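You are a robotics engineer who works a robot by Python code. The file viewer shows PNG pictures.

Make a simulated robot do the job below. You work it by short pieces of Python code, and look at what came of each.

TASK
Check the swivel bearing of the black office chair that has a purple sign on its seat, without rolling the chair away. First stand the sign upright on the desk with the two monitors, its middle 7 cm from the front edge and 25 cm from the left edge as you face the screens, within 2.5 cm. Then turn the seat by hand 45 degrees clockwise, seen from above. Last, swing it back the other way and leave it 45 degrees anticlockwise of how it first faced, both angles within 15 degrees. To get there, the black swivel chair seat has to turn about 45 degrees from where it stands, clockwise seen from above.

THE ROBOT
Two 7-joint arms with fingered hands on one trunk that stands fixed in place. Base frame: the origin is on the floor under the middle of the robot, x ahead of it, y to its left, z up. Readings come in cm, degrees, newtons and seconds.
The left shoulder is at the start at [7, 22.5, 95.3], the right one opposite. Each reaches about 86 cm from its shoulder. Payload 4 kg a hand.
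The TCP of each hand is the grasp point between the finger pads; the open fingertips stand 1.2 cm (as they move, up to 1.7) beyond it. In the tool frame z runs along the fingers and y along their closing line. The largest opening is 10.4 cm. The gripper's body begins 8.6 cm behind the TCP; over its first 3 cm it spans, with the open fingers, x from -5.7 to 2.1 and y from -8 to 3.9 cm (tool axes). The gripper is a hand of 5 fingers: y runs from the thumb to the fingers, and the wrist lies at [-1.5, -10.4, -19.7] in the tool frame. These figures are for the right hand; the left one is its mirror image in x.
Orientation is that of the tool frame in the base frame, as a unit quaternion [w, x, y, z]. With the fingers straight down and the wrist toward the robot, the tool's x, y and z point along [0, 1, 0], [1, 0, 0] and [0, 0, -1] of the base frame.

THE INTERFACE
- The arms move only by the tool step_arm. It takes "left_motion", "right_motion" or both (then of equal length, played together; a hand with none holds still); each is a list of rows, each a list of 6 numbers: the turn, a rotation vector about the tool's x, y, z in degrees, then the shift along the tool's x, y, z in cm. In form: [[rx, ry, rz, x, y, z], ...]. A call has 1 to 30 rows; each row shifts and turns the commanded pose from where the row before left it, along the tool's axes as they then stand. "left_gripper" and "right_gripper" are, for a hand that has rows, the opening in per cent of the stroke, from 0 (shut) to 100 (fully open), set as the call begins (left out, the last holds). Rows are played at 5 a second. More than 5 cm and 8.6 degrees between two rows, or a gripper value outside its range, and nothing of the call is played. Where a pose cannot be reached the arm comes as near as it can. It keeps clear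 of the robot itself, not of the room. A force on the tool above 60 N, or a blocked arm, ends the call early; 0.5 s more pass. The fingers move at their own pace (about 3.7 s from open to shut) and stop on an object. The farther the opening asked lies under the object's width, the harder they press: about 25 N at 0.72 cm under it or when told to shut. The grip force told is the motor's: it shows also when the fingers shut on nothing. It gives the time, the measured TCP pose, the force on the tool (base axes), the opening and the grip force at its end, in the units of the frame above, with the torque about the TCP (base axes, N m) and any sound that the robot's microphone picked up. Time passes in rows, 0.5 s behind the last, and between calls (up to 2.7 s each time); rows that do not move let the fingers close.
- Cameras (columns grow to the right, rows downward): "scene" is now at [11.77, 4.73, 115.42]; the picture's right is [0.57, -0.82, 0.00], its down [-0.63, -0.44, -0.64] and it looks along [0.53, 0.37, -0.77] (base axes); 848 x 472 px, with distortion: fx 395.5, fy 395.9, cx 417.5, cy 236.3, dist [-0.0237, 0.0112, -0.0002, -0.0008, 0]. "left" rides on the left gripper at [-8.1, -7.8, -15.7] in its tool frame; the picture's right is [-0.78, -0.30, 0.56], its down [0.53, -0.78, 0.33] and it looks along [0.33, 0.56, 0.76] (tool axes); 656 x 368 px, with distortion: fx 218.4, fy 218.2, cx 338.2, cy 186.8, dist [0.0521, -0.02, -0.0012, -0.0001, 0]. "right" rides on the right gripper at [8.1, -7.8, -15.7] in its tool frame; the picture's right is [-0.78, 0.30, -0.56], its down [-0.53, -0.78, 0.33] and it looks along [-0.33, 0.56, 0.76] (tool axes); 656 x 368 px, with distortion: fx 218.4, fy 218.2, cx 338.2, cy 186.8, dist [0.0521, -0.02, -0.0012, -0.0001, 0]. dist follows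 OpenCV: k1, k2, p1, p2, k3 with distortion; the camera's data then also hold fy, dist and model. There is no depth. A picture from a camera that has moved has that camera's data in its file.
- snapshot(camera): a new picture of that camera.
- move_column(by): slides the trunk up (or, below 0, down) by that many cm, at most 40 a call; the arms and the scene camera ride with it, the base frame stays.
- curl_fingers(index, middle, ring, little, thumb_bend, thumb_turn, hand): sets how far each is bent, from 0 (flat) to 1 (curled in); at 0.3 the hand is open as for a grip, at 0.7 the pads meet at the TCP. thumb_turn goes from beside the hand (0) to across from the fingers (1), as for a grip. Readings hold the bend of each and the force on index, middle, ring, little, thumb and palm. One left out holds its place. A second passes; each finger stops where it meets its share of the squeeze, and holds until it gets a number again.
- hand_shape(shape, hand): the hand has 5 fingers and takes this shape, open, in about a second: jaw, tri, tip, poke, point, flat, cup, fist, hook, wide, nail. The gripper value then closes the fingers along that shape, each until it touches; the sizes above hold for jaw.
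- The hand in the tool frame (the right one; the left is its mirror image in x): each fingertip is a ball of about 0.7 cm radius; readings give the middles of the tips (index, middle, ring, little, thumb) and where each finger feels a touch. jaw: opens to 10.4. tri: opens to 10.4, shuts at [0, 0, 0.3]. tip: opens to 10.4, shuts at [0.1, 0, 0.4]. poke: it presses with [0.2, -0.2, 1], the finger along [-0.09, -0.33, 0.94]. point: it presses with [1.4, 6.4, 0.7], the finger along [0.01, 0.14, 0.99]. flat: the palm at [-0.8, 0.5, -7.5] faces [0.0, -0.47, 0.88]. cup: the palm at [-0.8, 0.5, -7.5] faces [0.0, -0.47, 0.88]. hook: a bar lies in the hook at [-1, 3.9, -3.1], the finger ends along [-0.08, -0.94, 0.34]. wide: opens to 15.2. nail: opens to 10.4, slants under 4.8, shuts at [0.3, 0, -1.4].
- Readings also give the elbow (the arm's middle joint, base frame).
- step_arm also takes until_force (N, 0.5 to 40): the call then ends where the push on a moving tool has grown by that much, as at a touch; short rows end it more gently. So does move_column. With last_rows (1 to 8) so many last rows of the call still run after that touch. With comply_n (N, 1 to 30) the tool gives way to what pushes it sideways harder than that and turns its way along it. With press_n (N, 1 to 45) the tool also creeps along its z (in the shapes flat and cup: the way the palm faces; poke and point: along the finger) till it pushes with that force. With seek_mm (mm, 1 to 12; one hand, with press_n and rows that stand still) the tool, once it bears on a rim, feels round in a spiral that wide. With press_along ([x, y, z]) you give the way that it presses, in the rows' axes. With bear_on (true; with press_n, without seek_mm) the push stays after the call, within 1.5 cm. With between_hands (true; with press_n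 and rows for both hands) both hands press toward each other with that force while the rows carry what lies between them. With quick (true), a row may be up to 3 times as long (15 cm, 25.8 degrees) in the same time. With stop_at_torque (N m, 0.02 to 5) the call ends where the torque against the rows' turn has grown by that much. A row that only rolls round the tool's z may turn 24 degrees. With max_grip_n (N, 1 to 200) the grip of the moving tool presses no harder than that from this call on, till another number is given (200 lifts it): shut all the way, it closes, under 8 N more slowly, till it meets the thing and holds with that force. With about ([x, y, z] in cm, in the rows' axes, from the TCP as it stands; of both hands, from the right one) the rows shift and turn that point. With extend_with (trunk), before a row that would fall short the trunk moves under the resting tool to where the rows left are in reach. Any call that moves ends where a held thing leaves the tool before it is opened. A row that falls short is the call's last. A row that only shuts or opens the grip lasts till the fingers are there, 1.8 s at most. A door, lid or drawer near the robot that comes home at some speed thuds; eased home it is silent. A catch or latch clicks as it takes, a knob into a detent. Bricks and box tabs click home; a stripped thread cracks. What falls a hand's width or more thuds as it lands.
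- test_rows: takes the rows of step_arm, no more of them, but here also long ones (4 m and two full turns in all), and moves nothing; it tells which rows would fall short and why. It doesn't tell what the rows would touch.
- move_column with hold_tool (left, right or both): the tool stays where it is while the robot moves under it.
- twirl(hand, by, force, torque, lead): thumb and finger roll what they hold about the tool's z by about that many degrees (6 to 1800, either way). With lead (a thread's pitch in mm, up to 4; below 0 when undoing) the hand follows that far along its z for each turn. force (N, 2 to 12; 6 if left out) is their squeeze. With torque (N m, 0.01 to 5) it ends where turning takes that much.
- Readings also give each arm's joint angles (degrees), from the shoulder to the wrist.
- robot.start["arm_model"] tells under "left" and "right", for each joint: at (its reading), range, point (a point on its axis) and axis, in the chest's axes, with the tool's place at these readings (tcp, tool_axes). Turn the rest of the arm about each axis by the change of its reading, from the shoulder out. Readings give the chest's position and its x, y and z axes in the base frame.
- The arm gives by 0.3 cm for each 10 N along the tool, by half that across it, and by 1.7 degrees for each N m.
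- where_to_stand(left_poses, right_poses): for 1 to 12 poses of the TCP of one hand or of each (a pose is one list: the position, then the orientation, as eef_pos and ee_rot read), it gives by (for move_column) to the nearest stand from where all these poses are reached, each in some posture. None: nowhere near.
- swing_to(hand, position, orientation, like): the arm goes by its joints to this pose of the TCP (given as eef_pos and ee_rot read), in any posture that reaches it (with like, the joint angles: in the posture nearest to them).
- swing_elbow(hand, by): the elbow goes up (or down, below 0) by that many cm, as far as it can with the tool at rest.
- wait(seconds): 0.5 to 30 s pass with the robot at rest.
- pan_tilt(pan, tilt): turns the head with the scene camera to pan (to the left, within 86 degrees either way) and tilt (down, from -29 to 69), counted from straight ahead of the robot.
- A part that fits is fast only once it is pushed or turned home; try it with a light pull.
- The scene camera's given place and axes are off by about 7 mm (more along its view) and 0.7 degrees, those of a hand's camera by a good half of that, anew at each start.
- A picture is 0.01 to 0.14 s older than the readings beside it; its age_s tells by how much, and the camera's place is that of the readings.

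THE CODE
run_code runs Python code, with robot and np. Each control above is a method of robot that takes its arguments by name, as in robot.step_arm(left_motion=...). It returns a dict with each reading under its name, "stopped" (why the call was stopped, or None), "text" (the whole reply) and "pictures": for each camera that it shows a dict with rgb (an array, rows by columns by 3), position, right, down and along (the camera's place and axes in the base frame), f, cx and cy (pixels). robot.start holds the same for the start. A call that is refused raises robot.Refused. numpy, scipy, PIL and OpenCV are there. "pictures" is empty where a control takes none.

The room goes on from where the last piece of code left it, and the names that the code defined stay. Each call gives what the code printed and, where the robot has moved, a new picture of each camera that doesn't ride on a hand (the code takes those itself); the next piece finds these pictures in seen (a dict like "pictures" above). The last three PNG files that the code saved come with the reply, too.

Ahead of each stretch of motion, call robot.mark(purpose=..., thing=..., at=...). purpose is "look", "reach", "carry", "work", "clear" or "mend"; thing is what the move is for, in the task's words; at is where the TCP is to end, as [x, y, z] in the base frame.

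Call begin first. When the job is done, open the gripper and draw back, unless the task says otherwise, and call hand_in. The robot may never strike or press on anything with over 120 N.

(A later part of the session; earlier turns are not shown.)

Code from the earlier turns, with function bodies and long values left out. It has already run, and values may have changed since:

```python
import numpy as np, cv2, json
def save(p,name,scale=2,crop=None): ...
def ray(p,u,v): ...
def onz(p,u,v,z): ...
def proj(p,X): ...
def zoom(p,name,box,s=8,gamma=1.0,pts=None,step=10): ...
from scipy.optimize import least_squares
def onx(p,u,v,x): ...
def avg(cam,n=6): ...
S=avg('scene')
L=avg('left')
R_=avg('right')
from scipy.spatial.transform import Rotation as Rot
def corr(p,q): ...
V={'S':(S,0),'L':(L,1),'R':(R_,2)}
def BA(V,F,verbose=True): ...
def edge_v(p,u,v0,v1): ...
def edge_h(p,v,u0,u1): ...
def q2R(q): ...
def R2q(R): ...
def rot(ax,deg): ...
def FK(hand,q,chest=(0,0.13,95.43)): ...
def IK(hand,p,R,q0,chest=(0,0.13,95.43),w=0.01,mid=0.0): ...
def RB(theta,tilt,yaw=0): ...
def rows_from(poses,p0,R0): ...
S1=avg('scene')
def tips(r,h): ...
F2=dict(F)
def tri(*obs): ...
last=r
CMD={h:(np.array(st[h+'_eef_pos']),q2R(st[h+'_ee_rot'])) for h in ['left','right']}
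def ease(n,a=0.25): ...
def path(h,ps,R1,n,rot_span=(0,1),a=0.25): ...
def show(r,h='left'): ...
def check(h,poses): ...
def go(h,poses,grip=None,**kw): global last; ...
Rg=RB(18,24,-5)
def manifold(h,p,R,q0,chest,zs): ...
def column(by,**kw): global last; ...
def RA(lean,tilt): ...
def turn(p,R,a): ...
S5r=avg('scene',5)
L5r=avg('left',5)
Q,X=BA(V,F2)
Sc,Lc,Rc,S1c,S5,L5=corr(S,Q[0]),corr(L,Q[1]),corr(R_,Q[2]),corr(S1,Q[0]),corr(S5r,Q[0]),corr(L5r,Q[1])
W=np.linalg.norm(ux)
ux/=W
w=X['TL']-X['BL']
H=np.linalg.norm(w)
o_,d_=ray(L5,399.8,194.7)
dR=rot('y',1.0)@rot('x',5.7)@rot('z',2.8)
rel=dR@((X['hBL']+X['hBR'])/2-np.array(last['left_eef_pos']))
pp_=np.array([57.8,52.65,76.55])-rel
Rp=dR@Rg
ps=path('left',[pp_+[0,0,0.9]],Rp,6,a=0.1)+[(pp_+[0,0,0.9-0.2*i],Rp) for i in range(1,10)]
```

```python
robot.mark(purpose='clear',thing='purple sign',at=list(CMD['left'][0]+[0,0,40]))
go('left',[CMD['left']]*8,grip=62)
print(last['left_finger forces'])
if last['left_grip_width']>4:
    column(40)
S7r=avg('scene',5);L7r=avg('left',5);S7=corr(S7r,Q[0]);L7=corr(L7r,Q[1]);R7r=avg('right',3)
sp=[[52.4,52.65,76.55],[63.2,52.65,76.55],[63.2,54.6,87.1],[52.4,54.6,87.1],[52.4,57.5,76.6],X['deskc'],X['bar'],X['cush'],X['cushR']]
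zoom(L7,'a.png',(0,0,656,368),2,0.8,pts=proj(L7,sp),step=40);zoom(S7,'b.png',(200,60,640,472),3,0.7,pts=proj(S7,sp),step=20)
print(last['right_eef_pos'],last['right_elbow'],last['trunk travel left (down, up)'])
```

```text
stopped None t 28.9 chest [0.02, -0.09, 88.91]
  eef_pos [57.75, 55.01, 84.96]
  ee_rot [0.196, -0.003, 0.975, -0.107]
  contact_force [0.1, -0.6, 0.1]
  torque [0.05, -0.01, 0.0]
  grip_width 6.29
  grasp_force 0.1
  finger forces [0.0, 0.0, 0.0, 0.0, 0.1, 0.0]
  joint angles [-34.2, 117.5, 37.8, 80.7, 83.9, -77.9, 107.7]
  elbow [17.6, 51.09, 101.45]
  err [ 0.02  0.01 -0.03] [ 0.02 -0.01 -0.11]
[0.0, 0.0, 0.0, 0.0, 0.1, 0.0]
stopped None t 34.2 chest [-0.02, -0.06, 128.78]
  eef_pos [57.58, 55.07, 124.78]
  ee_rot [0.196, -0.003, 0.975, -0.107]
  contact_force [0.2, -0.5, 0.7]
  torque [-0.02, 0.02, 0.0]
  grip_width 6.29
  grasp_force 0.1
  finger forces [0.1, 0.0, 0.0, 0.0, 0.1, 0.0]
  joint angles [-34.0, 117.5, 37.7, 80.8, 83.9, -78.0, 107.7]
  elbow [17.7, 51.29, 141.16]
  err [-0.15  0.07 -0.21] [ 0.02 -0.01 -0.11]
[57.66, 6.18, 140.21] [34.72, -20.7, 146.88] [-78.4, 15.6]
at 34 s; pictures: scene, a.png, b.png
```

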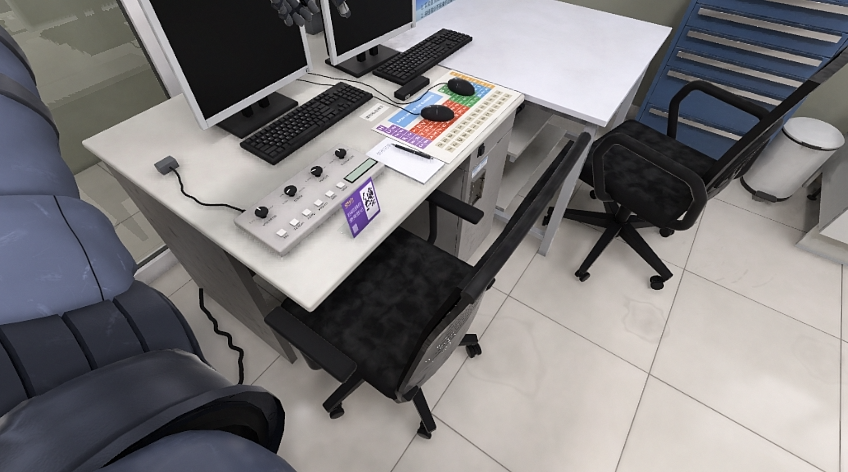

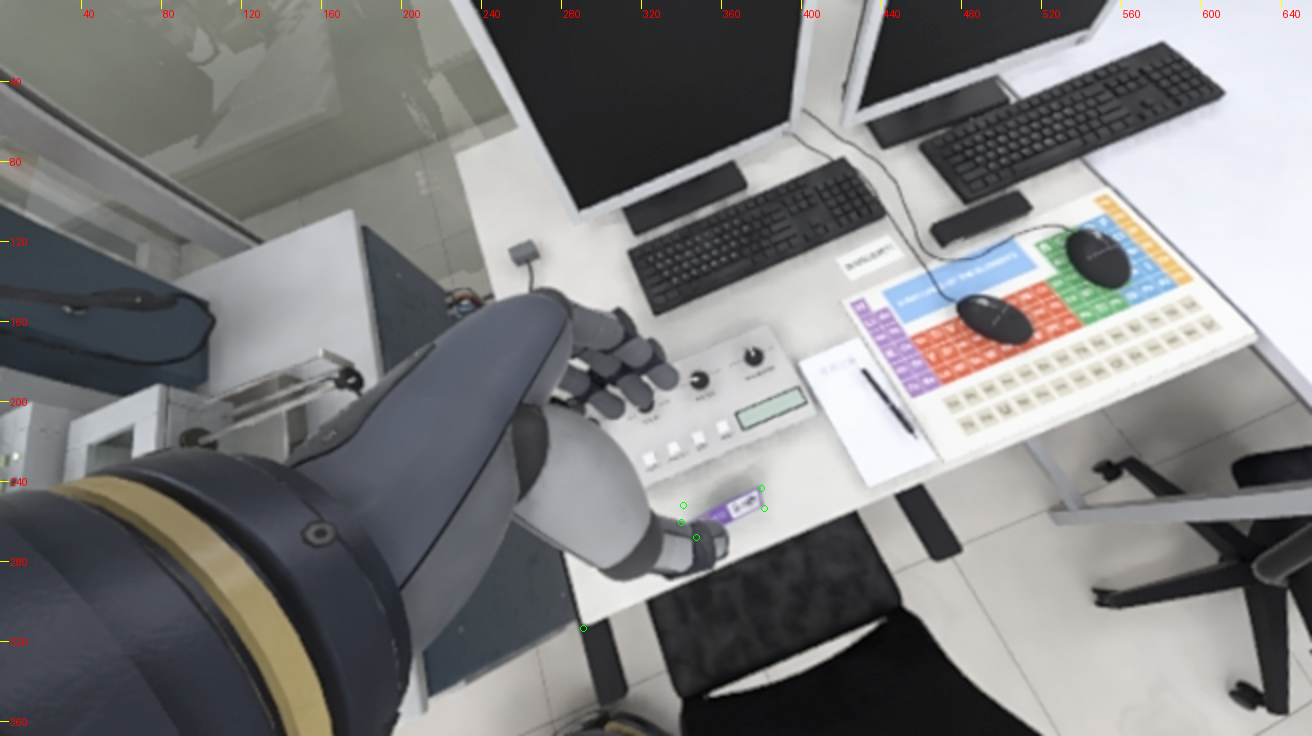

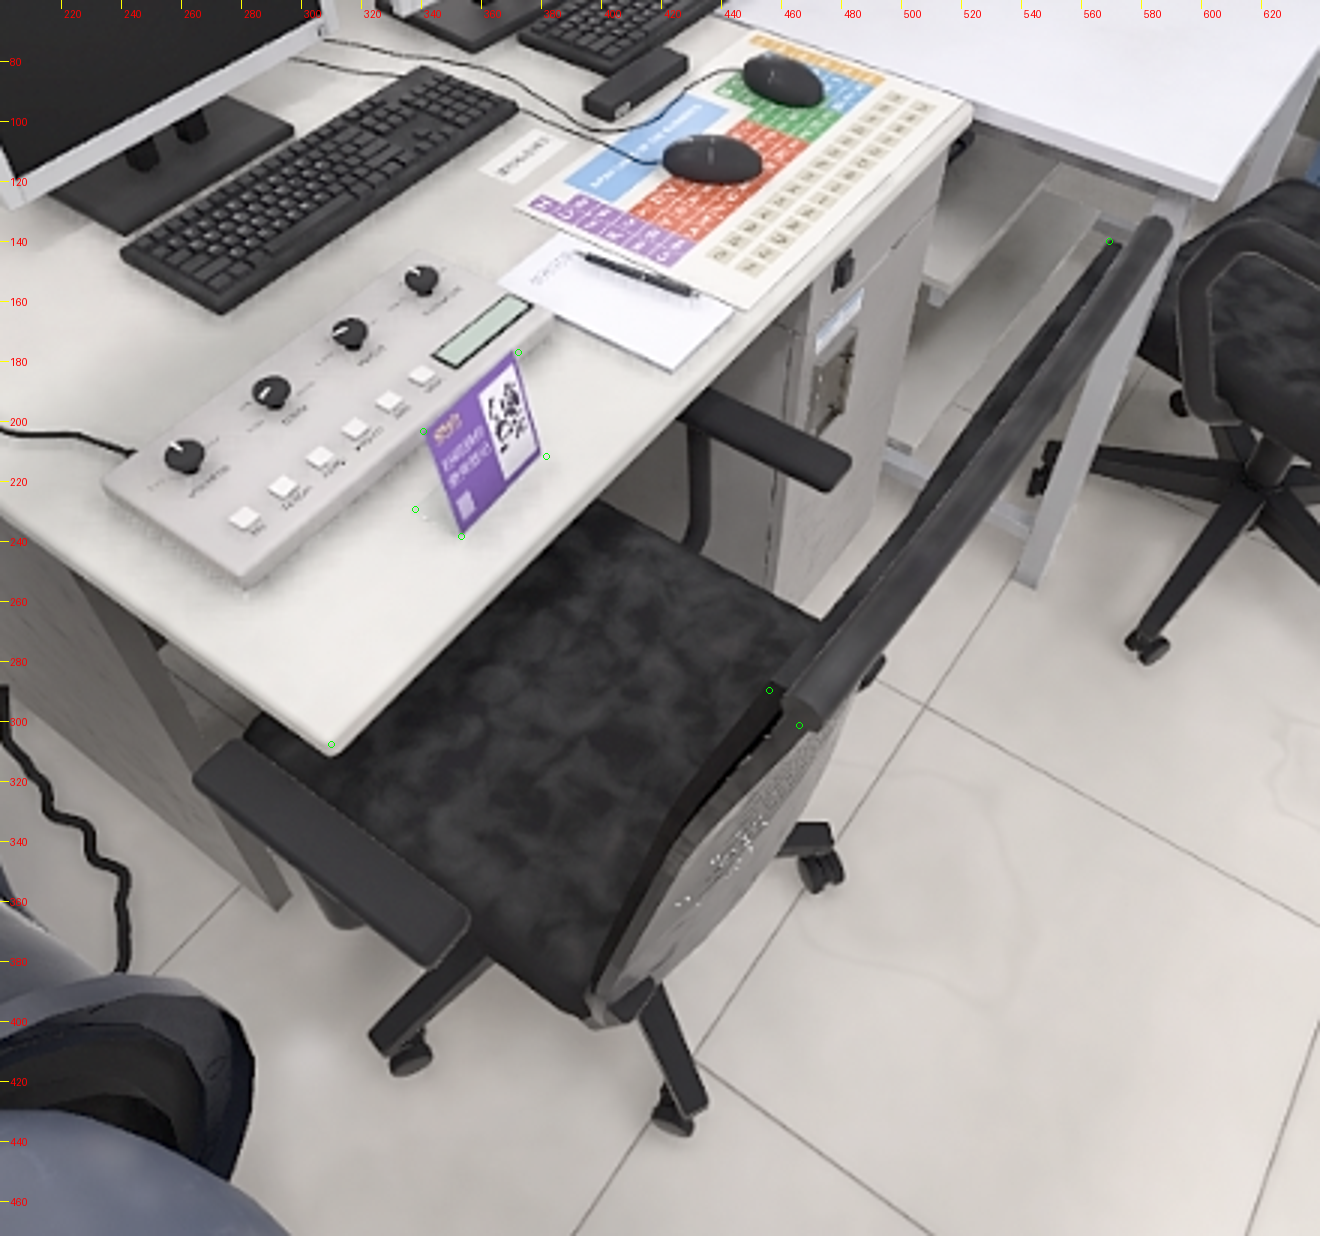

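```python
zoom(S7r,'a.png',(310,270,510,450),6,0.55,step=10)
zoom(S7r,'b.png',(400,110,620,310),6,0.55,step=10)
zoom(R7r,'c.png',(0,100,330,368),4,0.6,step=20)
```

```text
at 34 s; pictures: a.png, b.png, c.png
```

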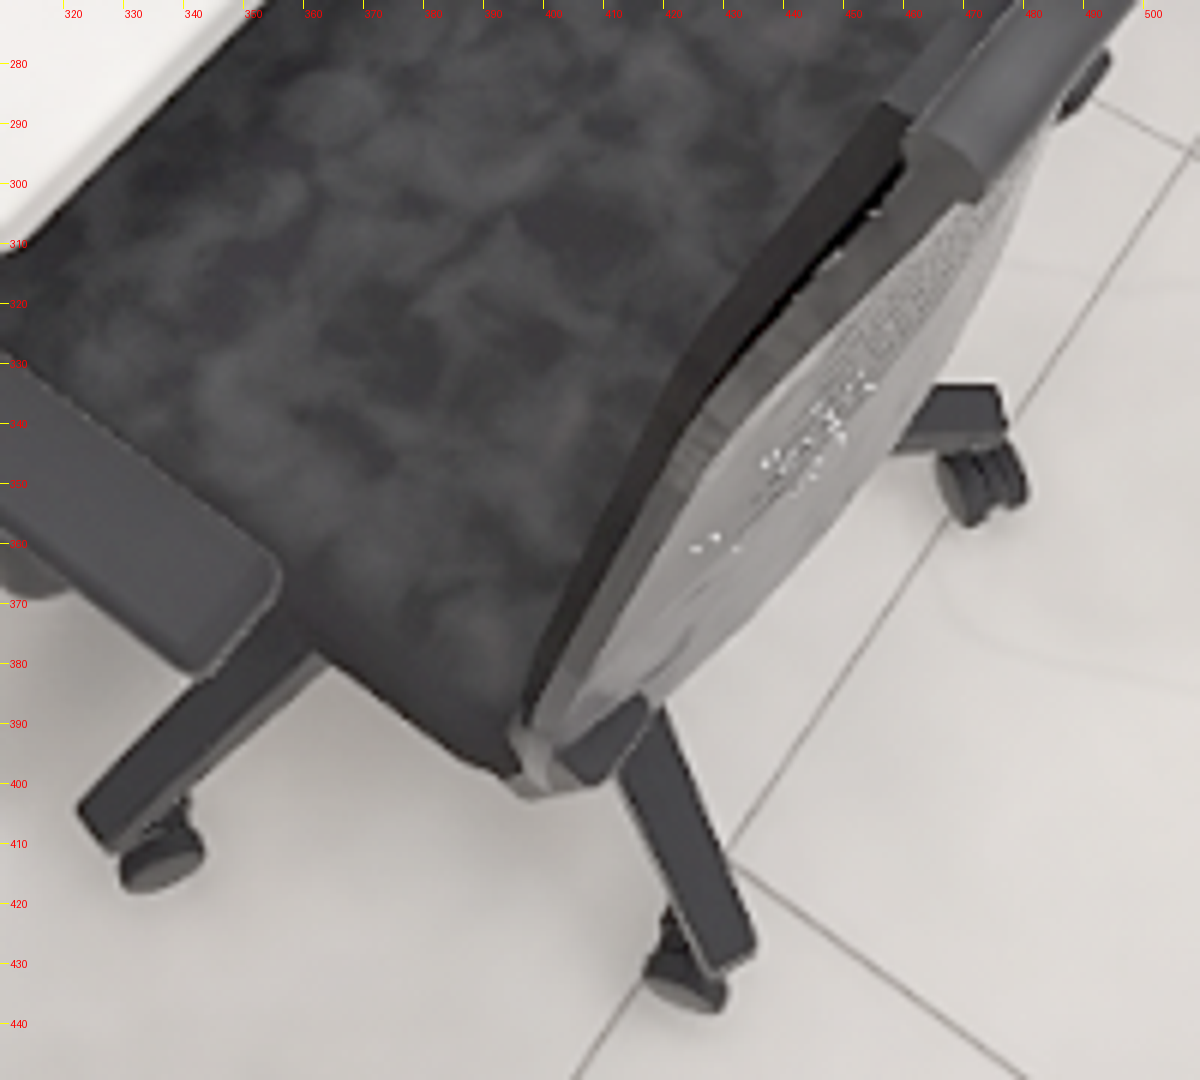

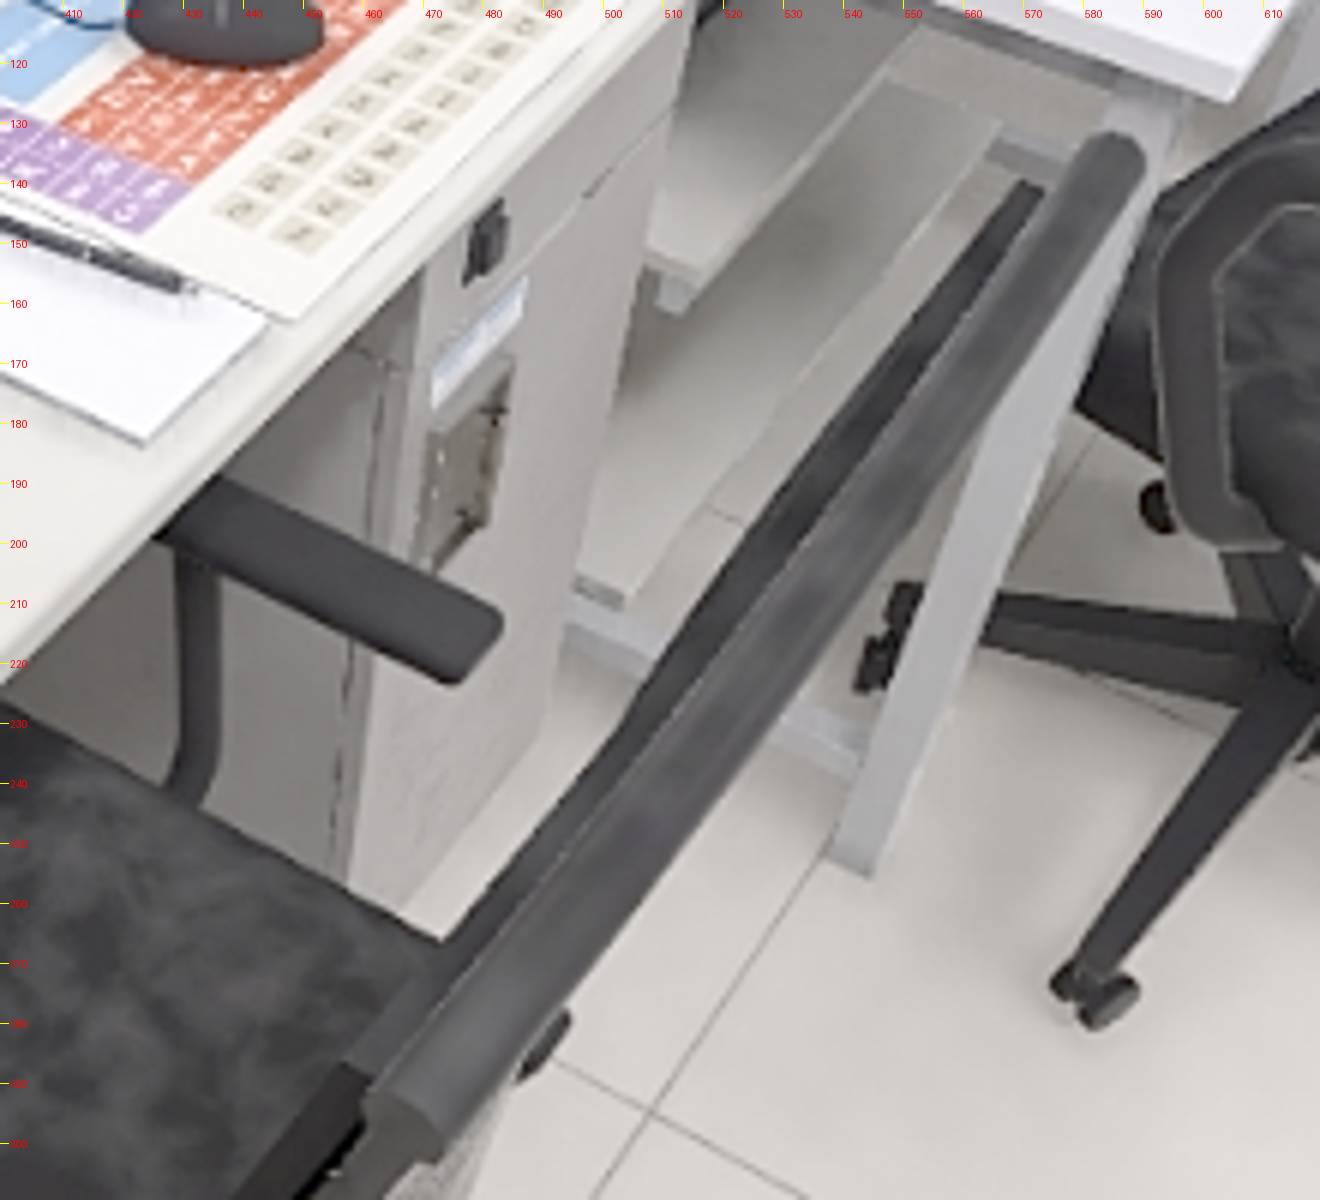

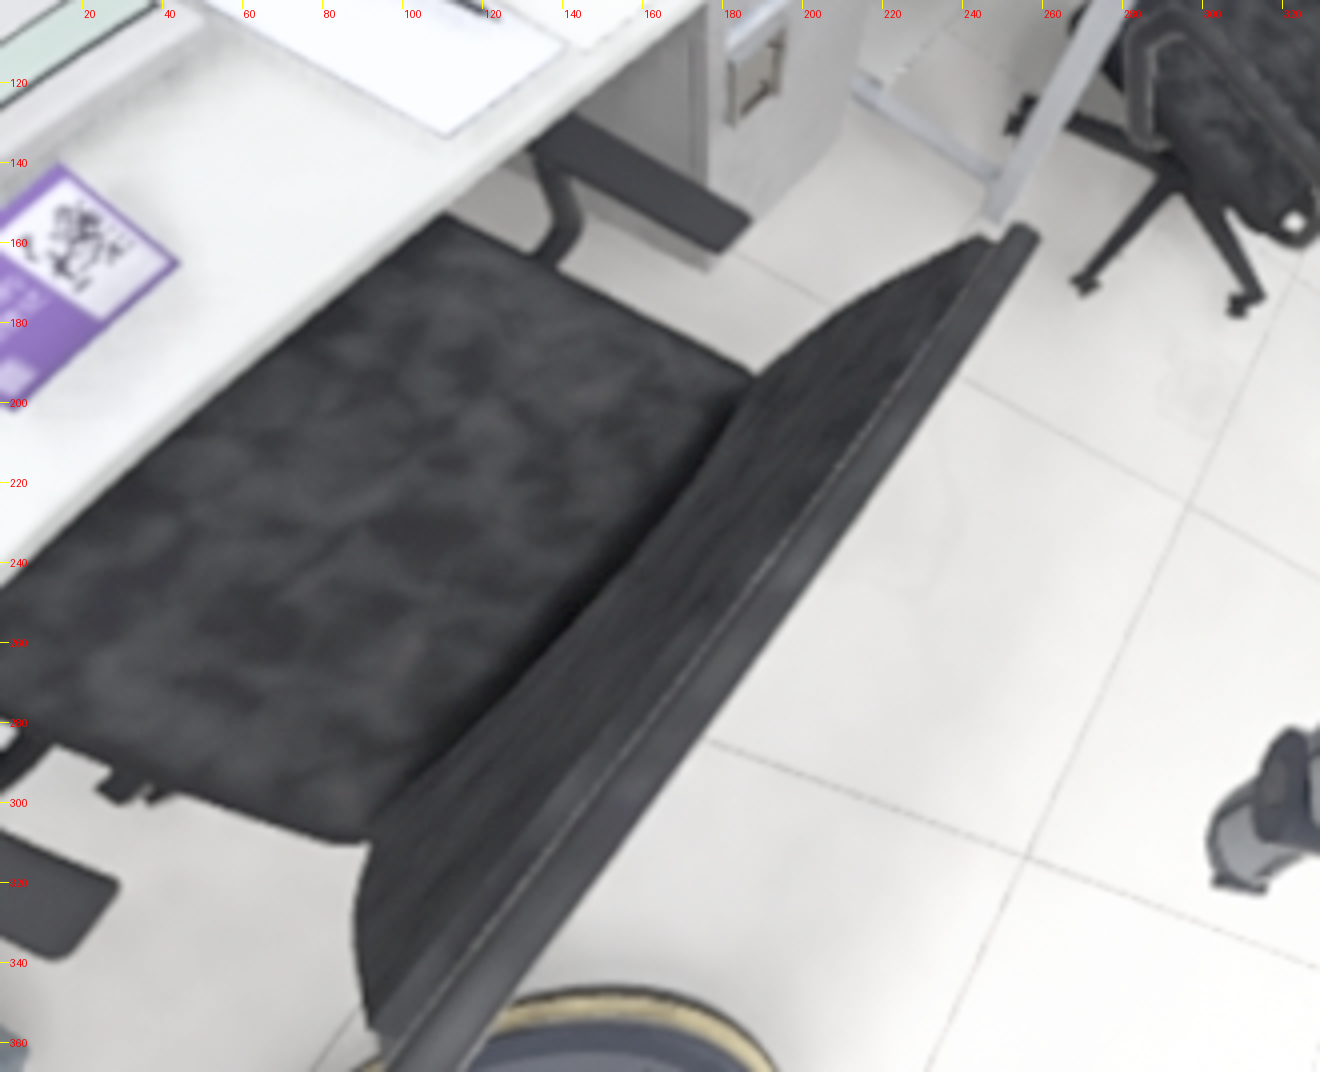

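```python
V['W']=(S7r,0);V['Y']=(R7r,2)
for k,uv_ in {'pad':(423.3,183.7),'poster':(447.5,163),'bar':(466.5,297.3),'cush':(456.6,286.3),'cushR':(569.7,139),'leg1':(544.5,256),'leg2':(538.5,253),'arm1':(475,224),'arm2':(483.7,212.7)}.items(): F2[k][0]['W']=uv_
for k,uv_ in {'pad':(111,133.7),'cush':(91.5,356.3),'cushR':(244.5,158),'t1':(296.7,226),'arm1':(179.5,163),'arm2':(187.7,154.3)}.items(): F2[k][0]['Y']=uv_
F2['t3']=({'S':(435.5,378.7),'W':(430.3,412.5)},0)
F2['t4']=({'S':(523.4,246.6),'W':(508,294.7)},0)
F2['t5']=({'R':(274.5,321.5),'Y':(256,313.3)},0)
F2['l1']=({'S':(302.6,369.3),'W':(325.2,407.8)},None)
F2['l2']=({'S':(435.3,394.3),'W':(431.8,429)},None)
F2['l3']=({'S':(488.4,289.3),'W':(476.2,337.3)},None)
F2['sTR']=({'W':(370.7,176.5),'Y':(14,140)},None)
F2['sBR']=({'W':(379.7,210.7),'Y':(44.5,165.3)},None)
F2['sBL']=({'W':(353.3,237.7),'Y':(2.5,202.5)},None)
Q,X=BA(V,F2)
pts=np.array([X[k] for k in ['l1','l2','l3']]);z=pts[:,2].mean()
Sc=corr(S,Q[0]);S7=corr(S7r,Q[0]);R7=corr(R7r,Q[2])
for zz in [z-1,z,z+1]:
    pts=np.array([onz(Sc,*F2[k][0]['S'],zz) for k in ['l1','l2','l3']])[:,:2]
    f=lambda q: np.concatenate([q[:2]+q[2]*np.array([np.cos(q[3]+i*2*np.pi/5),np.sin(q[3]+i*2*np.pi/5)])-pts[i] for i in range(3)])
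    print(zz,least_squares(f,[55,47,30,3.1]).x)
print('near arm',tri((S7,356.5,364),(R7,29.7,320),(Sc,331,281)),tri((S7,342.5,382.7),(R7,14.5,340),(Sc,311,302)))
print('bar back',[onz(R7,u,v,105)[:2] for u,v in [(116,365),(176,284),(240,193),(259,159)]])
print('bar front',[onz(R7,u,v,105)[:2] for u,v in [(97,365),(160,275),(220,201),(252,156)]])
print('cush front',[onz(S7,u,v,104)[:2] for u,v in [(456.6,286.3),(473,266),(502,232),(525,196),(569.7,139)]])
```

```text
[[ 0.07 -0.06  0.6   0.17 -0.44 -0.58]
 [ 0.19  0.24 -0.54 -0.01  0.24 -0.24]
 [-0.11 -0.05  0.43 -0.23  0.22 -0.18]] desk z 76.10928580144011 0.18318674216636377 cost 50.515476022989525
TL [39.43 33.62 60.48] [0.1  0.13 0.25]
TR [50.25 33.7  60.58] [0.11 0.11 0.23]
BL [39.48 31.72 49.89] [0.11 0.14 0.31]
wTL [45.4  33.33 59.74] [0.1  0.13 0.25]
wTR [49.87 33.49 59.41] [0.11 0.13 0.25]
foot [39.27 36.63 49.94] [0.12 0.12 0.33]
deskc [33.22 47.59 75.92] [0.08 0.12 0.2 ]
deskb [32.7  47.5  74.43] [0.13 0.14 0.21]
pad [77.89 50.   76.18] [0.14 0.08 0.18]
poster [89.13 49.2  76.13] [0.18 0.08 0.18]
pen [85.87 67.41 77.14] [0.25 0.18 0.24]
pen2 [85.36 53.33 78.32] [0.44 0.26 0.3 ]
box1 [ 43.76 110.88  76.1 ] [0.12 0.31 0.2 ]
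box2 [ 39.12 111.2   76.04] [0.11 0.28 0.19]
knob [43.65 73.6  80.86] [0.1  0.17 0.16]
cable [ 32.18 129.91  10.04] [0.24 1.27 1.2 ]
leg1 [139.57  22.23  -0.01] [0.34 0.22 0.2 ]
leg2 [139.69  25.57  -0.03] [0.4  0.25 0.2 ]
t1 [110.4  -34.15  -0.03] [0.28 0.21 0.2 ]
t2 [170.09 -33.95   0.02] [0.5  0.26 0.2 ]
c2 [155.51 -28.26   8.69] [1.82 0.53 1.44]
arm1 [85.2  36.42 62.56] [0.31 0.16 0.49]
arm2 [89.36 36.16 63.67] [0.31 0.14 0.41]
bar [ 37.46  15.32 104.96] [0.13 0.1  0.1 ]
cush [ 38.76  17.54 103.97] [0.1  0.09 0.1 ]
cushR [ 78.8   17.56 103.91] [0.27 0.11 0.17]
rt [ 51.79   5.94 106.37] [0.24 0.08 0.13]
rr [ 63.54   3.24 106.63] [0.24 0.08 0.12]
lt [ 33.21  48.25 103.54] [0.13 0.23 0.15]
lcd1 [64.91 66.95 78.91] [0.14 0.14 0.19]
lcd2 [64.98 63.87 78.75] [0.13 0.12 0.19]
lcd3 [75.75 63.9  78.74] [0.18 0.13 0.21]
H [90.41 77.19 76.09] [0.24 0.19 0.22]
blue [95.93 70.1  76.12] [0.27 0.17 0.22]
hBL [52.52 51.35 79.98] [0.11 0.08 0.14]
hBR [63.32 50.83 80.27] [0.12 0.08 0.14]
hwBL [58.52 51.28 80.94] [0.11 0.08 0.14]
hwBR [62.96 51.12 81.01] [0.12 0.08 0.14]
t3 [50.   25.61 -0.01] [0.26 0.29 0.2 ]
t4 [110.24  26.34  -0.01] [0.3  0.22 0.2 ]
t5 [ 49.98 -33.87  -0.  ] [0.32 0.39 0.2 ]
l1 [27.89 54.45  9.74] [0.32 0.92 2.08]
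l2 [43.72 21.6   8.48] [0.72 0.42 2.59]
l3 [80.47 26.15  8.71] [1.06 0.38 1.79]
sTR [63.12 55.01 86.81] [0.18 0.25 0.36]
sBR [63.23 53.24 76.2 ] [0.2  0.25 0.43]
sBL [52.5  52.58 76.41] [0.15 0.23 0.39]
7.978631118593325 [59.23 49.38 31.7   2.95]
8.978631118593325 [58.79 48.97 31.4   2.95]
9.978631118593325 [58.35 48.55 31.11  2.95]
near arm (array([32.69, 36.33, 62.87]), [0.17, 0.06, 0.12]) (array([27.93, 36.12, 62.93]), [0.04, 0.11, 0.12])
bar back [array([38.79, 14.21]), array([50.24, 13.77]), array([69.95, 13.76]), array([80.04, 14.63])]
bar front [array([38.27, 16.26]), array([50.65, 16.65]), array([66.29, 16.08]), array([79.68, 16.32])]
cush front [array([38.74, 17.54]), array([42.89, 17.46]), array([50.8 , 17.12]), array([59.85, 17.7 ]), array([78.79, 17.59])]
at 34 s; pictures: none, as the robot has not moved
```

```python
C=np.array([58.75,48.95,0]);ch=np.array(last['chest position'])
pc=np.array([42.5,16.8,102.]);Rk=RA(12,3)
pre=pc-Rk[:,2]*9
qn=np.array(last['left_joint angles'])
for ez in [124,120,116,112]:
    def f(q):
        pp,RR,pts=FK('left',q,ch)
        return np.concatenate([pp-pre,20*Rot.from_matrix(RR.T@Rk).as_rotvec(),[0.3*(pts[3][2]-ez)]])
    qp=least_squares(f,[67,57,-75,116,92,-69,-35]).x;print(ez,qp.round(0))
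    q=qp
    for s in np.linspace(0,1,5): q,e=IK('left',pre+(pc-pre)*s,Rk,q,ch,w=0.01)
    print('   grip',q.round(0))
    for a in list(range(-5,-46,-5))+list(range(-40,46,5)):
        q,e=IK('left',*turn(pc,Rk,a),q,ch,w=0.01)
        if a in(-45,0,40,45): print('   ',a,q.round(0),round(e,2),FK('left',q,ch)[2][3].round(0))
    if ez==120:
        qlike=qp
        for s in np.linspace(0,1,9):
            pp,RR,pts=FK('left',qn+(qp-qn)*s,ch);print('      swing',pp.round(0),'wrist',pts[5].round(0),'elbow',pts[3].round(0),'cam',(pp+RR@[-8.8,-8.9,-17.2]).round(0))
# rows, turning clockwise
p0,R0=CMD['left']
Rm=rot('z',-90)@RB(0,0)
chain=[((p0+pre)/2+[0,0,2],Rm),(pre,Rk),(pc,Rk)]+[turn(pc,Rk,a) for a in [-15,-30,-45,-30,-15,0,15,30,43]]
print(robot.test_rows(left_motion=rows_from(chain,p0,R0))['text'])
```

```text
124 [ 75.  52. -65. 120.  96. -82. -25.]
   grip [ 65.  56. -70. 118.  88. -73. -33.]
    -45 [  57.  103.  -73.  132.  110.  -79. -112.] 0.01 [  3.  55. 132.]
    0 [ 66.  56. -71. 118.  89. -72. -33.] 0.0 [ 26.  49. 121.]
    40 [ 76.  25. -72.  63.  78. -69. -17.] 0.01 [ 37.  35. 122.]
    45 [ 77.  21. -72.  52.  78. -68. -19.] 0.01 [ 38.  32. 123.]
120 [ 65.  48. -52. 120.  92. -90. -25.]
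   grip [ 54.  52. -56. 118.  84. -81. -33.]
    -45 [  42.  105.  -60.  132.  112.  -75. -114.] 0.01 [  3.  55. 134.]
    0 [ 56.  53. -59. 118.  85. -79. -33.] 0.0 [ 25.  48. 118.]
    40 [ 71.  23. -62.  63.  70. -74. -19.] 0.01 [ 37.  34. 119.]
    45 [ 73.  19. -62.  52.  69. -73. -20.] 0.01 [ 38.  32. 121.]
      swing [ 58.  55. 125.] wrist [ 48.  49. 144.] elbow [ 17.  51. 141.] cam [ 59.  50. 146.]
      swing [ 51.  57. 121.] wrist [ 44.  53. 142.] elbow [ 13.  53. 139.] cam [ 54.  53. 142.]
      swing [ 47.  56. 117.] wrist [ 41.  55. 138.] elbow [ 10.  55. 135.] cam [ 51.  52. 137.]
      swing [ 44.  52. 112.] wrist [ 40.  54. 134.] elbow [  9.  55. 130.] cam [ 48.  48. 132.]
      swing [ 44.  46. 108.] wrist [ 40.  51. 130.] elbow [ 10.  55. 125.] cam [ 46.  42. 129.]
      swing [ 44.  38. 107.] wrist [ 42.  45. 128.] elbow [ 13.  54. 121.] cam [ 43.  35. 128.]
      swing [ 44.  29. 107.] wrist [ 44.  38. 128.] elbow [ 18.  52. 119.] cam [ 39.  28. 128.]
      swing [ 43.  22. 109.] wrist [ 44.  30. 130.] elbow [ 23.  49. 118.] cam [ 36.  23. 128.]
      swing [ 42.  15. 111.] wrist [ 42.  21. 132.] elbow [ 29.  46. 120.] cam [ 32.  20. 129.]
116 [ 56.  42. -41. 120.  87. -99. -25.]
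   grip [ 44.  47. -43. 118.  80. -89. -35.]
    -45 [  26.  108.  -48.  132.  115.  -70. -116.] 0.01 [  4.  54. 137.]
    0 [ 48.  49. -48. 118.  81. -86. -34.] 0.0 [ 25.  46. 115.]
    40 [ 67.  21. -53.  63.  63. -79. -21.] 0.01 [ 36.  33. 118.]
    45 [ 70.  17. -53.  52.  62. -76. -22.] 0.01 [ 37.  31. 119.]
112 [  49.   35.  -30.  120.   82. -109.  -26.]
   grip [ 37.  39. -32. 118.  74. -99. -37.]
    -45 [ -27.   60.   33.  132.   97. -114. -103.] 0.01 [  1.  51. 114.]
    0 [  33.   35.  -26.  118.   71. -104.  -39.] 0.0 [ 24.  40. 107.]
    40 [ 60.  14. -33.  63.  47. -87. -27.] 0.01 [ 36.  29. 114.]
    45 [ 64.  11. -33.  52.  45. -83. -27.] 0.01 [ 37.  28. 116.]
left hand would fall short: row 11, 12 (row 11: joint 1, 2 at its end (1 is at the shoulder); short by 7.2 cm and 11.0 degrees; another posture of the arm reaches the last pose; with extend_with the robot looks for a place from which the rows are in reach)
left fingertips at the last pose, as now bent (base frame): [[70.7, 11.2, 100.8], [72.0, 12.3, 100.9], [73.2, 13.3, 101.4], [74.6, 13.9, 102.5], [65.8, 17.3, 102.6]]
at 34 s; pictures: scene
```

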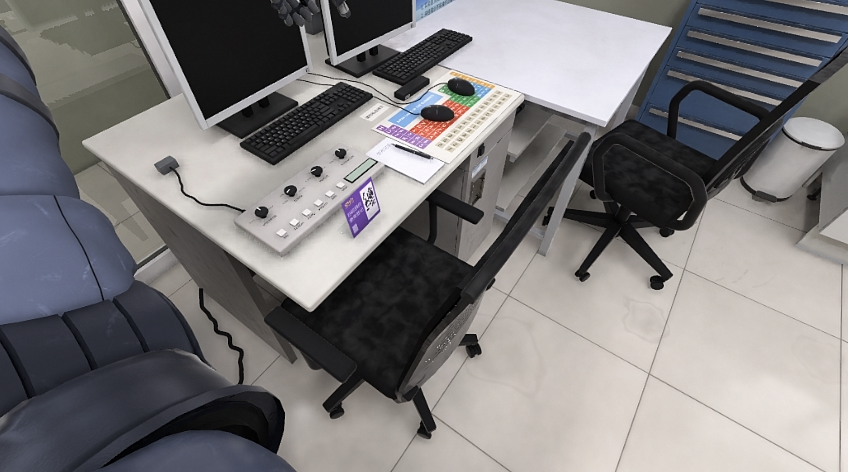

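```python
pre=pc-Rk[:,2]*12+np.array([0,0.8,0])
ql,e=IK('left',pre,Rk,np.array([77,51,-63,120,98,-85,-23.]),ch);print(pre,ql,e)
robot.mark(purpose='reach',thing='black swivel chair seat',at=list(pc))
last=robot.swing_to(hand='left',position=[float(v) for v in pre],orientation=[float(v) for v in R2q(Rk)],like=[float(v) for v in ql])
CMD['left']=(pre,Rk);show(last)
S8=corr(avg('scene',3),Q[0]);L8=corr(avg('left',3),Q[1])
sp=[X['bar'],X['cush'],X['cushR'],pc]+list(tips(last,'left'))
zoom(L8,'a.png',(0,0,656,368),2,0.55,pts=proj(L8,sp),step=40)
chain=[(pc,Rk)]+[turn(pc,Rk,a) for a in [-15,-30,-46,-30,-15,0,15,30,44]]
print(robot.test_rows(left_motion=rows_from(chain,*CMD['left']))['text'])
```

```text
[ 41.87  15.11 113.72] [ 77.38  51.4  -62.23 119.01  99.43 -85.38 -24.26] 0.0010622007342172971
stopped None t 38.5 chest [0.07, 0.01, 128.54]
  eef_pos [41.84, 15.11, 113.76]
  ee_rot [-0.105, 0.994, -0.003, 0.027]
  contact_force [0.1, 0.3, -0.2]
  torque [0.04, 0.03, 0.01]
  grip_width 6.29
  grasp_force 0.1
  finger forces [0.0, 0.1, 0.1, 0.0, 0.0, 0.0]
  joint angles [76.6, 50.8, -60.9, 118.9, 99.1, -86.4, -24.0]
  elbow [29.02, 46.92, 124.69]
  err [-0.03  0.    0.04] [ 0.06 -0.11 -0.04]
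every row is in reach
left fingertips at the last pose, as now bent (base frame): [[71.6, 11.5, 100.8], [72.8, 12.6, 100.9], [74.0, 13.7, 101.3], [75.5, 14.3, 102.5], [66.6, 17.5, 102.6]]
at 38 s; pictures: scene, a.png
```

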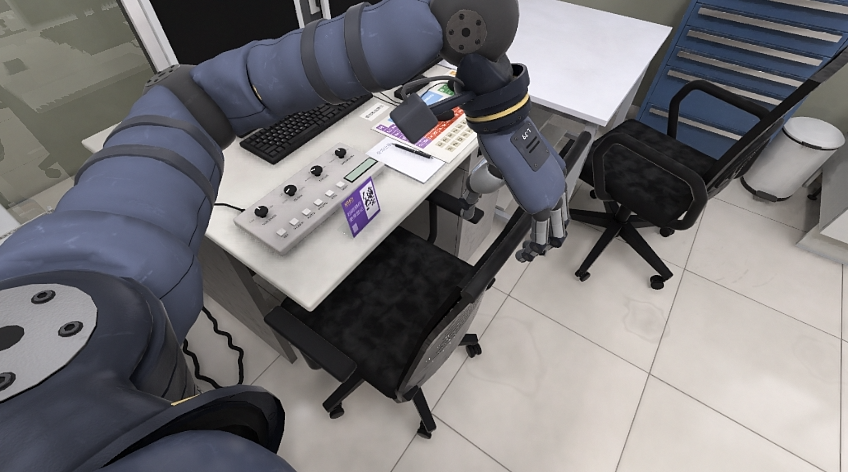

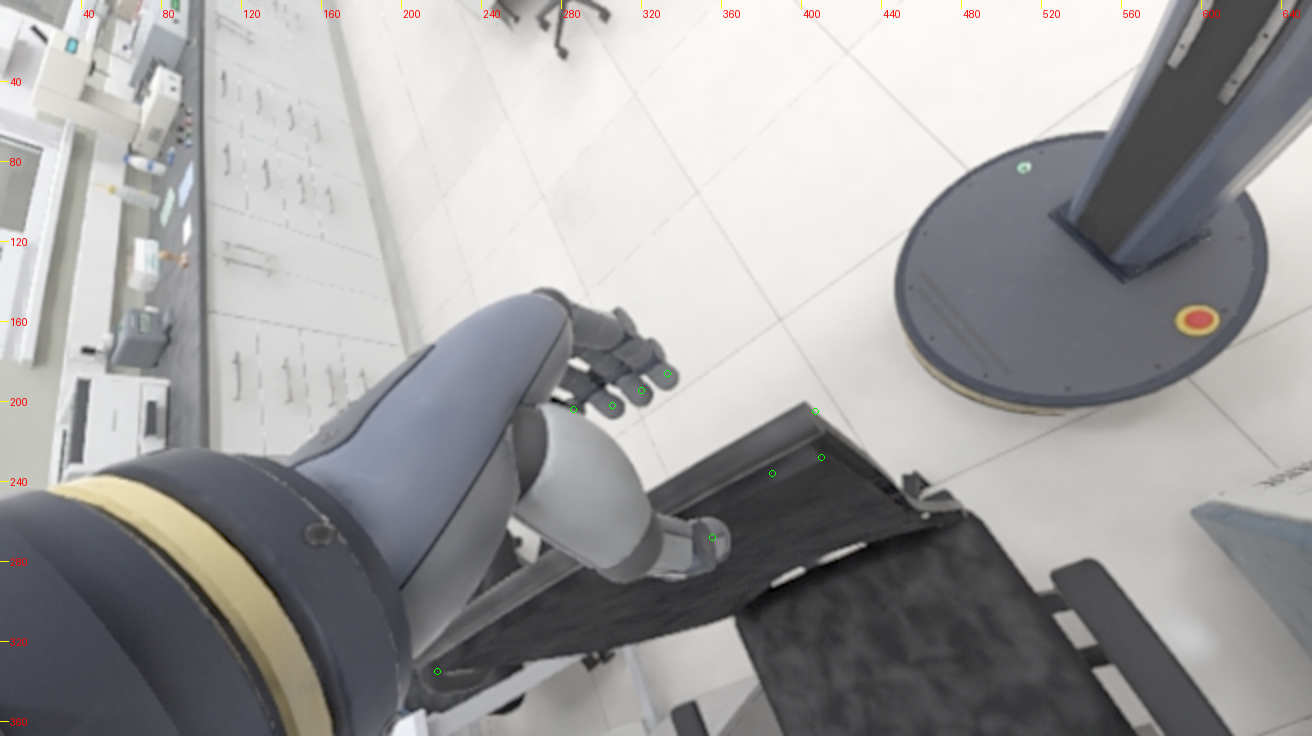

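```python
pc=np.array([42.5,16.7,102.])
ps=path('left',[pc],Rk,10)
go('left',ps,grip=72,until_force=8)
if not last['stopped']:
    go('left',[CMD['left']]*10,grip=0,max_grip_n=22)
    print(last['left_mean force'],last['left_fingertips'],last['left_touch']);print(tips(last,'left'))
S9r=avg('scene',3);S9=corr(S9r,Q[0]);L9=corr(avg('left',3),Q[1])
sp=[X['bar'],X['cush'],X['cushR'],X['arm1']]+list(tips(last,'left'))
zoom(L9,'a.png',(0,0,656,368),2,0.55,pts=proj(L9,sp),step=40);zoom(S9,'b.png',(380,110,620,340),4,0.55,pts=proj(S9,sp),step=20)
```

```text
stopped None t 43.8 chest [0.06, -0.01, 128.54]
  eef_pos [42.51, 16.69, 102.07]
  ee_rot [-0.104, 0.994, -0.002, 0.026]
  contact_force [-0.6, 0.1, 0.7]
  torque [0.02, -0.01, 0.02]
  grip_width 7.37
  grasp_force 0.1
  finger forces [0.0, 0.1, 0.0, 0.0, 0.0, 0.1]
  joint angles [62.4, 54.5, -66.3, 118.2, 87.1, -75.1, -32.4]
  elbow [25.77, 48.13, 119.67]
  err [ 0.01 -0.01  0.07] [-0.06 -0.01  0.08]
stopped None t 47.9 chest [0.03, 0.0, 128.6]
  eef_pos [42.48, 16.68, 102.04]
  ee_rot [-0.105, 0.994, -0.005, 0.025]
  contact_force [-0.2, -2.7, -0.3]
  torque [0.07, 0.06, -0.13]
  grip_width 2.06
  grasp_force 22.4
  finger forces [11.2, 7.1, 1.8, 2.5, 20.3, 0.0]
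  joint angles [62.5, 54.3, -66.3, 118.1, 87.3, -75.3, -32.6]
  elbow [25.6, 48.24, 119.98]
  err [-0.02 -0.02  0.04] [ 0.07  0.14 -0.24]
[-0.14, -1.36, 0.13] [[-0.55, 1.73, 0.36], [1.12, 1.87, 0.41], [2.61, 1.98, -0.04], [4.29, 1.94, -1.12], [-0.01, -2.0, 0.24]] [[-0.58, 1.3, 0.44], [1.1, 1.36, 0.4], [2.66, 1.38, 0.05], [4.31, 1.51, -1.17], [0.05, -1.58, 0.37]]
[[ 41.94  15.07 101.3 ]
 [ 43.61  14.92 101.3 ]
 [ 45.08  14.7  101.79]
 [ 46.7   14.48 102.94]
 [ 42.49  18.69 102.22]]
at 48 s; pictures: scene, a.png, b.png
```

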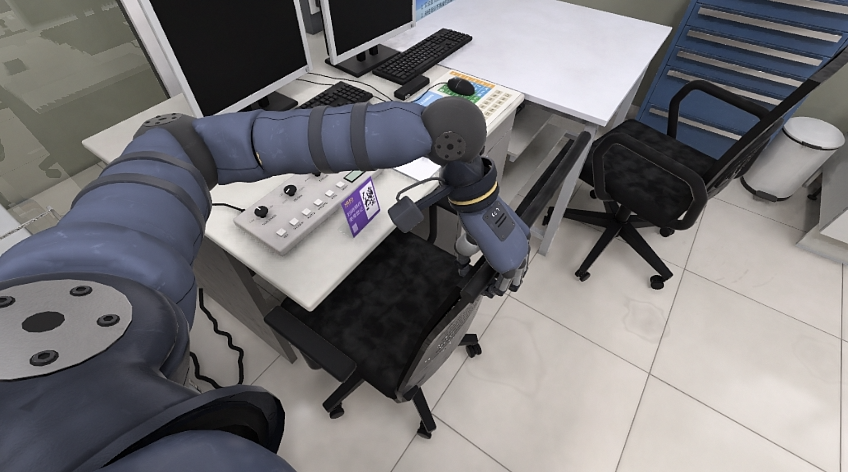

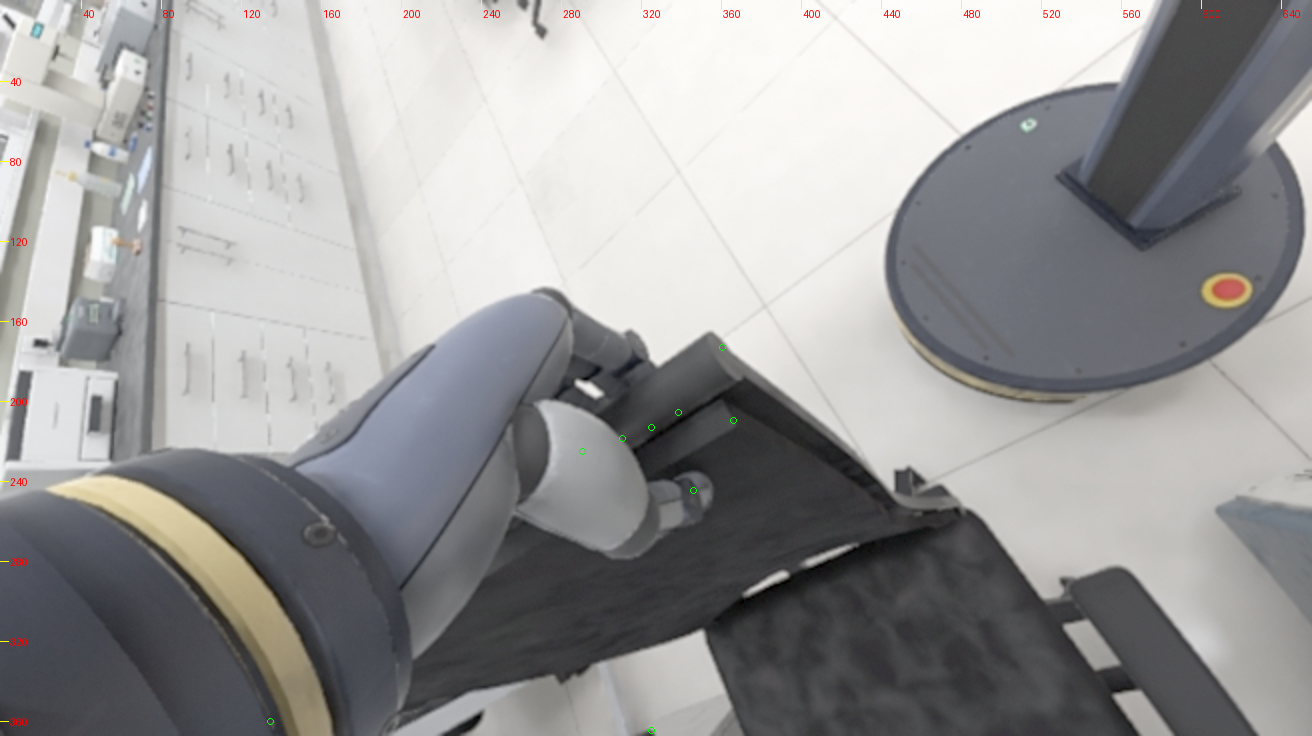

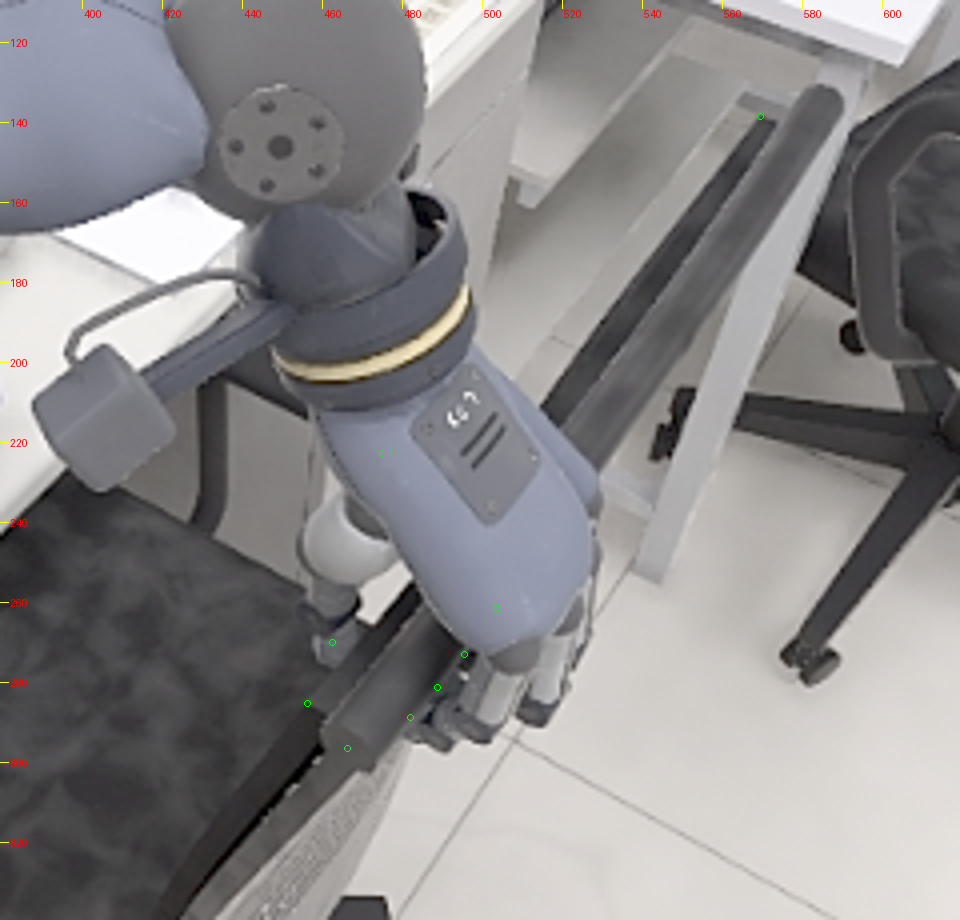

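```python
def arc(a0,a1,n,a=0.2): return [turn(pc,Rk,a0+(a1-a0)*s) for s in ease(n,a)]
armN=np.array([[32.69,36.33,62.87],[27.93,36.12,62.93]])
def view(a):
    Sx=corr(avg('scene',3),Q[0]);Rx=corr(avg('right',3),Q[2])
    sp=[turn(p,Rk,a)[0] for p in [X['bar'],X['cush'],X['cushR'],X['arm1'],X['arm2'],*armN]]+[X[k] for k in ['l1','l2','l3','sBL','sTR']]
    zoom(Sx,'a.png',(200,60,660,472),3,0.6,pts=proj(Sx,sp),step=20);zoom(Rx,'b.png',(0,0,400,368),3,0.6,pts=proj(Rx,sp),step=20)
    p=np.array(last['left_eef_pos'])-C;er=p[:2]/np.linalg.norm(p[:2]);f=np.array(last['left_contact_force'])
    print('radial',f[:2]@er,'tangential ccw',er[0]*f[1]-er[1]*f[0],[l for l in last['text'].split('\n') if 'sound' in l])
    return Sx,Rx
robot.mark(purpose='work',thing='black swivel chair seat',at=list(turn(pc,Rk,-45)[0]))
go('left',arc(0,-15,20),until_force=18)
Sx,Rx=view(-15)
```

```text
stopped None t 52.6 chest [0.08, 0.0, 128.99]
  eef_pos [34.71, 21.86, 102.07]
  ee_rot [-0.101, 0.985, -0.135, 0.04]
  contact_force [0.6, -2.2, -0.5]
  torque [0.08, 0.09, -0.11]
  grip_width 2.04
  grasp_force 22.2
  finger forces [11.6, 7.0, 1.6, 2.2, 20.3, 0.0]
  joint angles [57.6, 69.7, -65.0, 130.2, 95.2, -74.0, -50.8]
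  elbow [18.79, 53.07, 122.43]
  err [ 0.   -0.14  0.07] [ 0.1  -0.05 -0.29]
radial 1.2472584050290048 tangential ccw 1.909017147928353 []
at 53 s; pictures: scene, a.png, b.png
```

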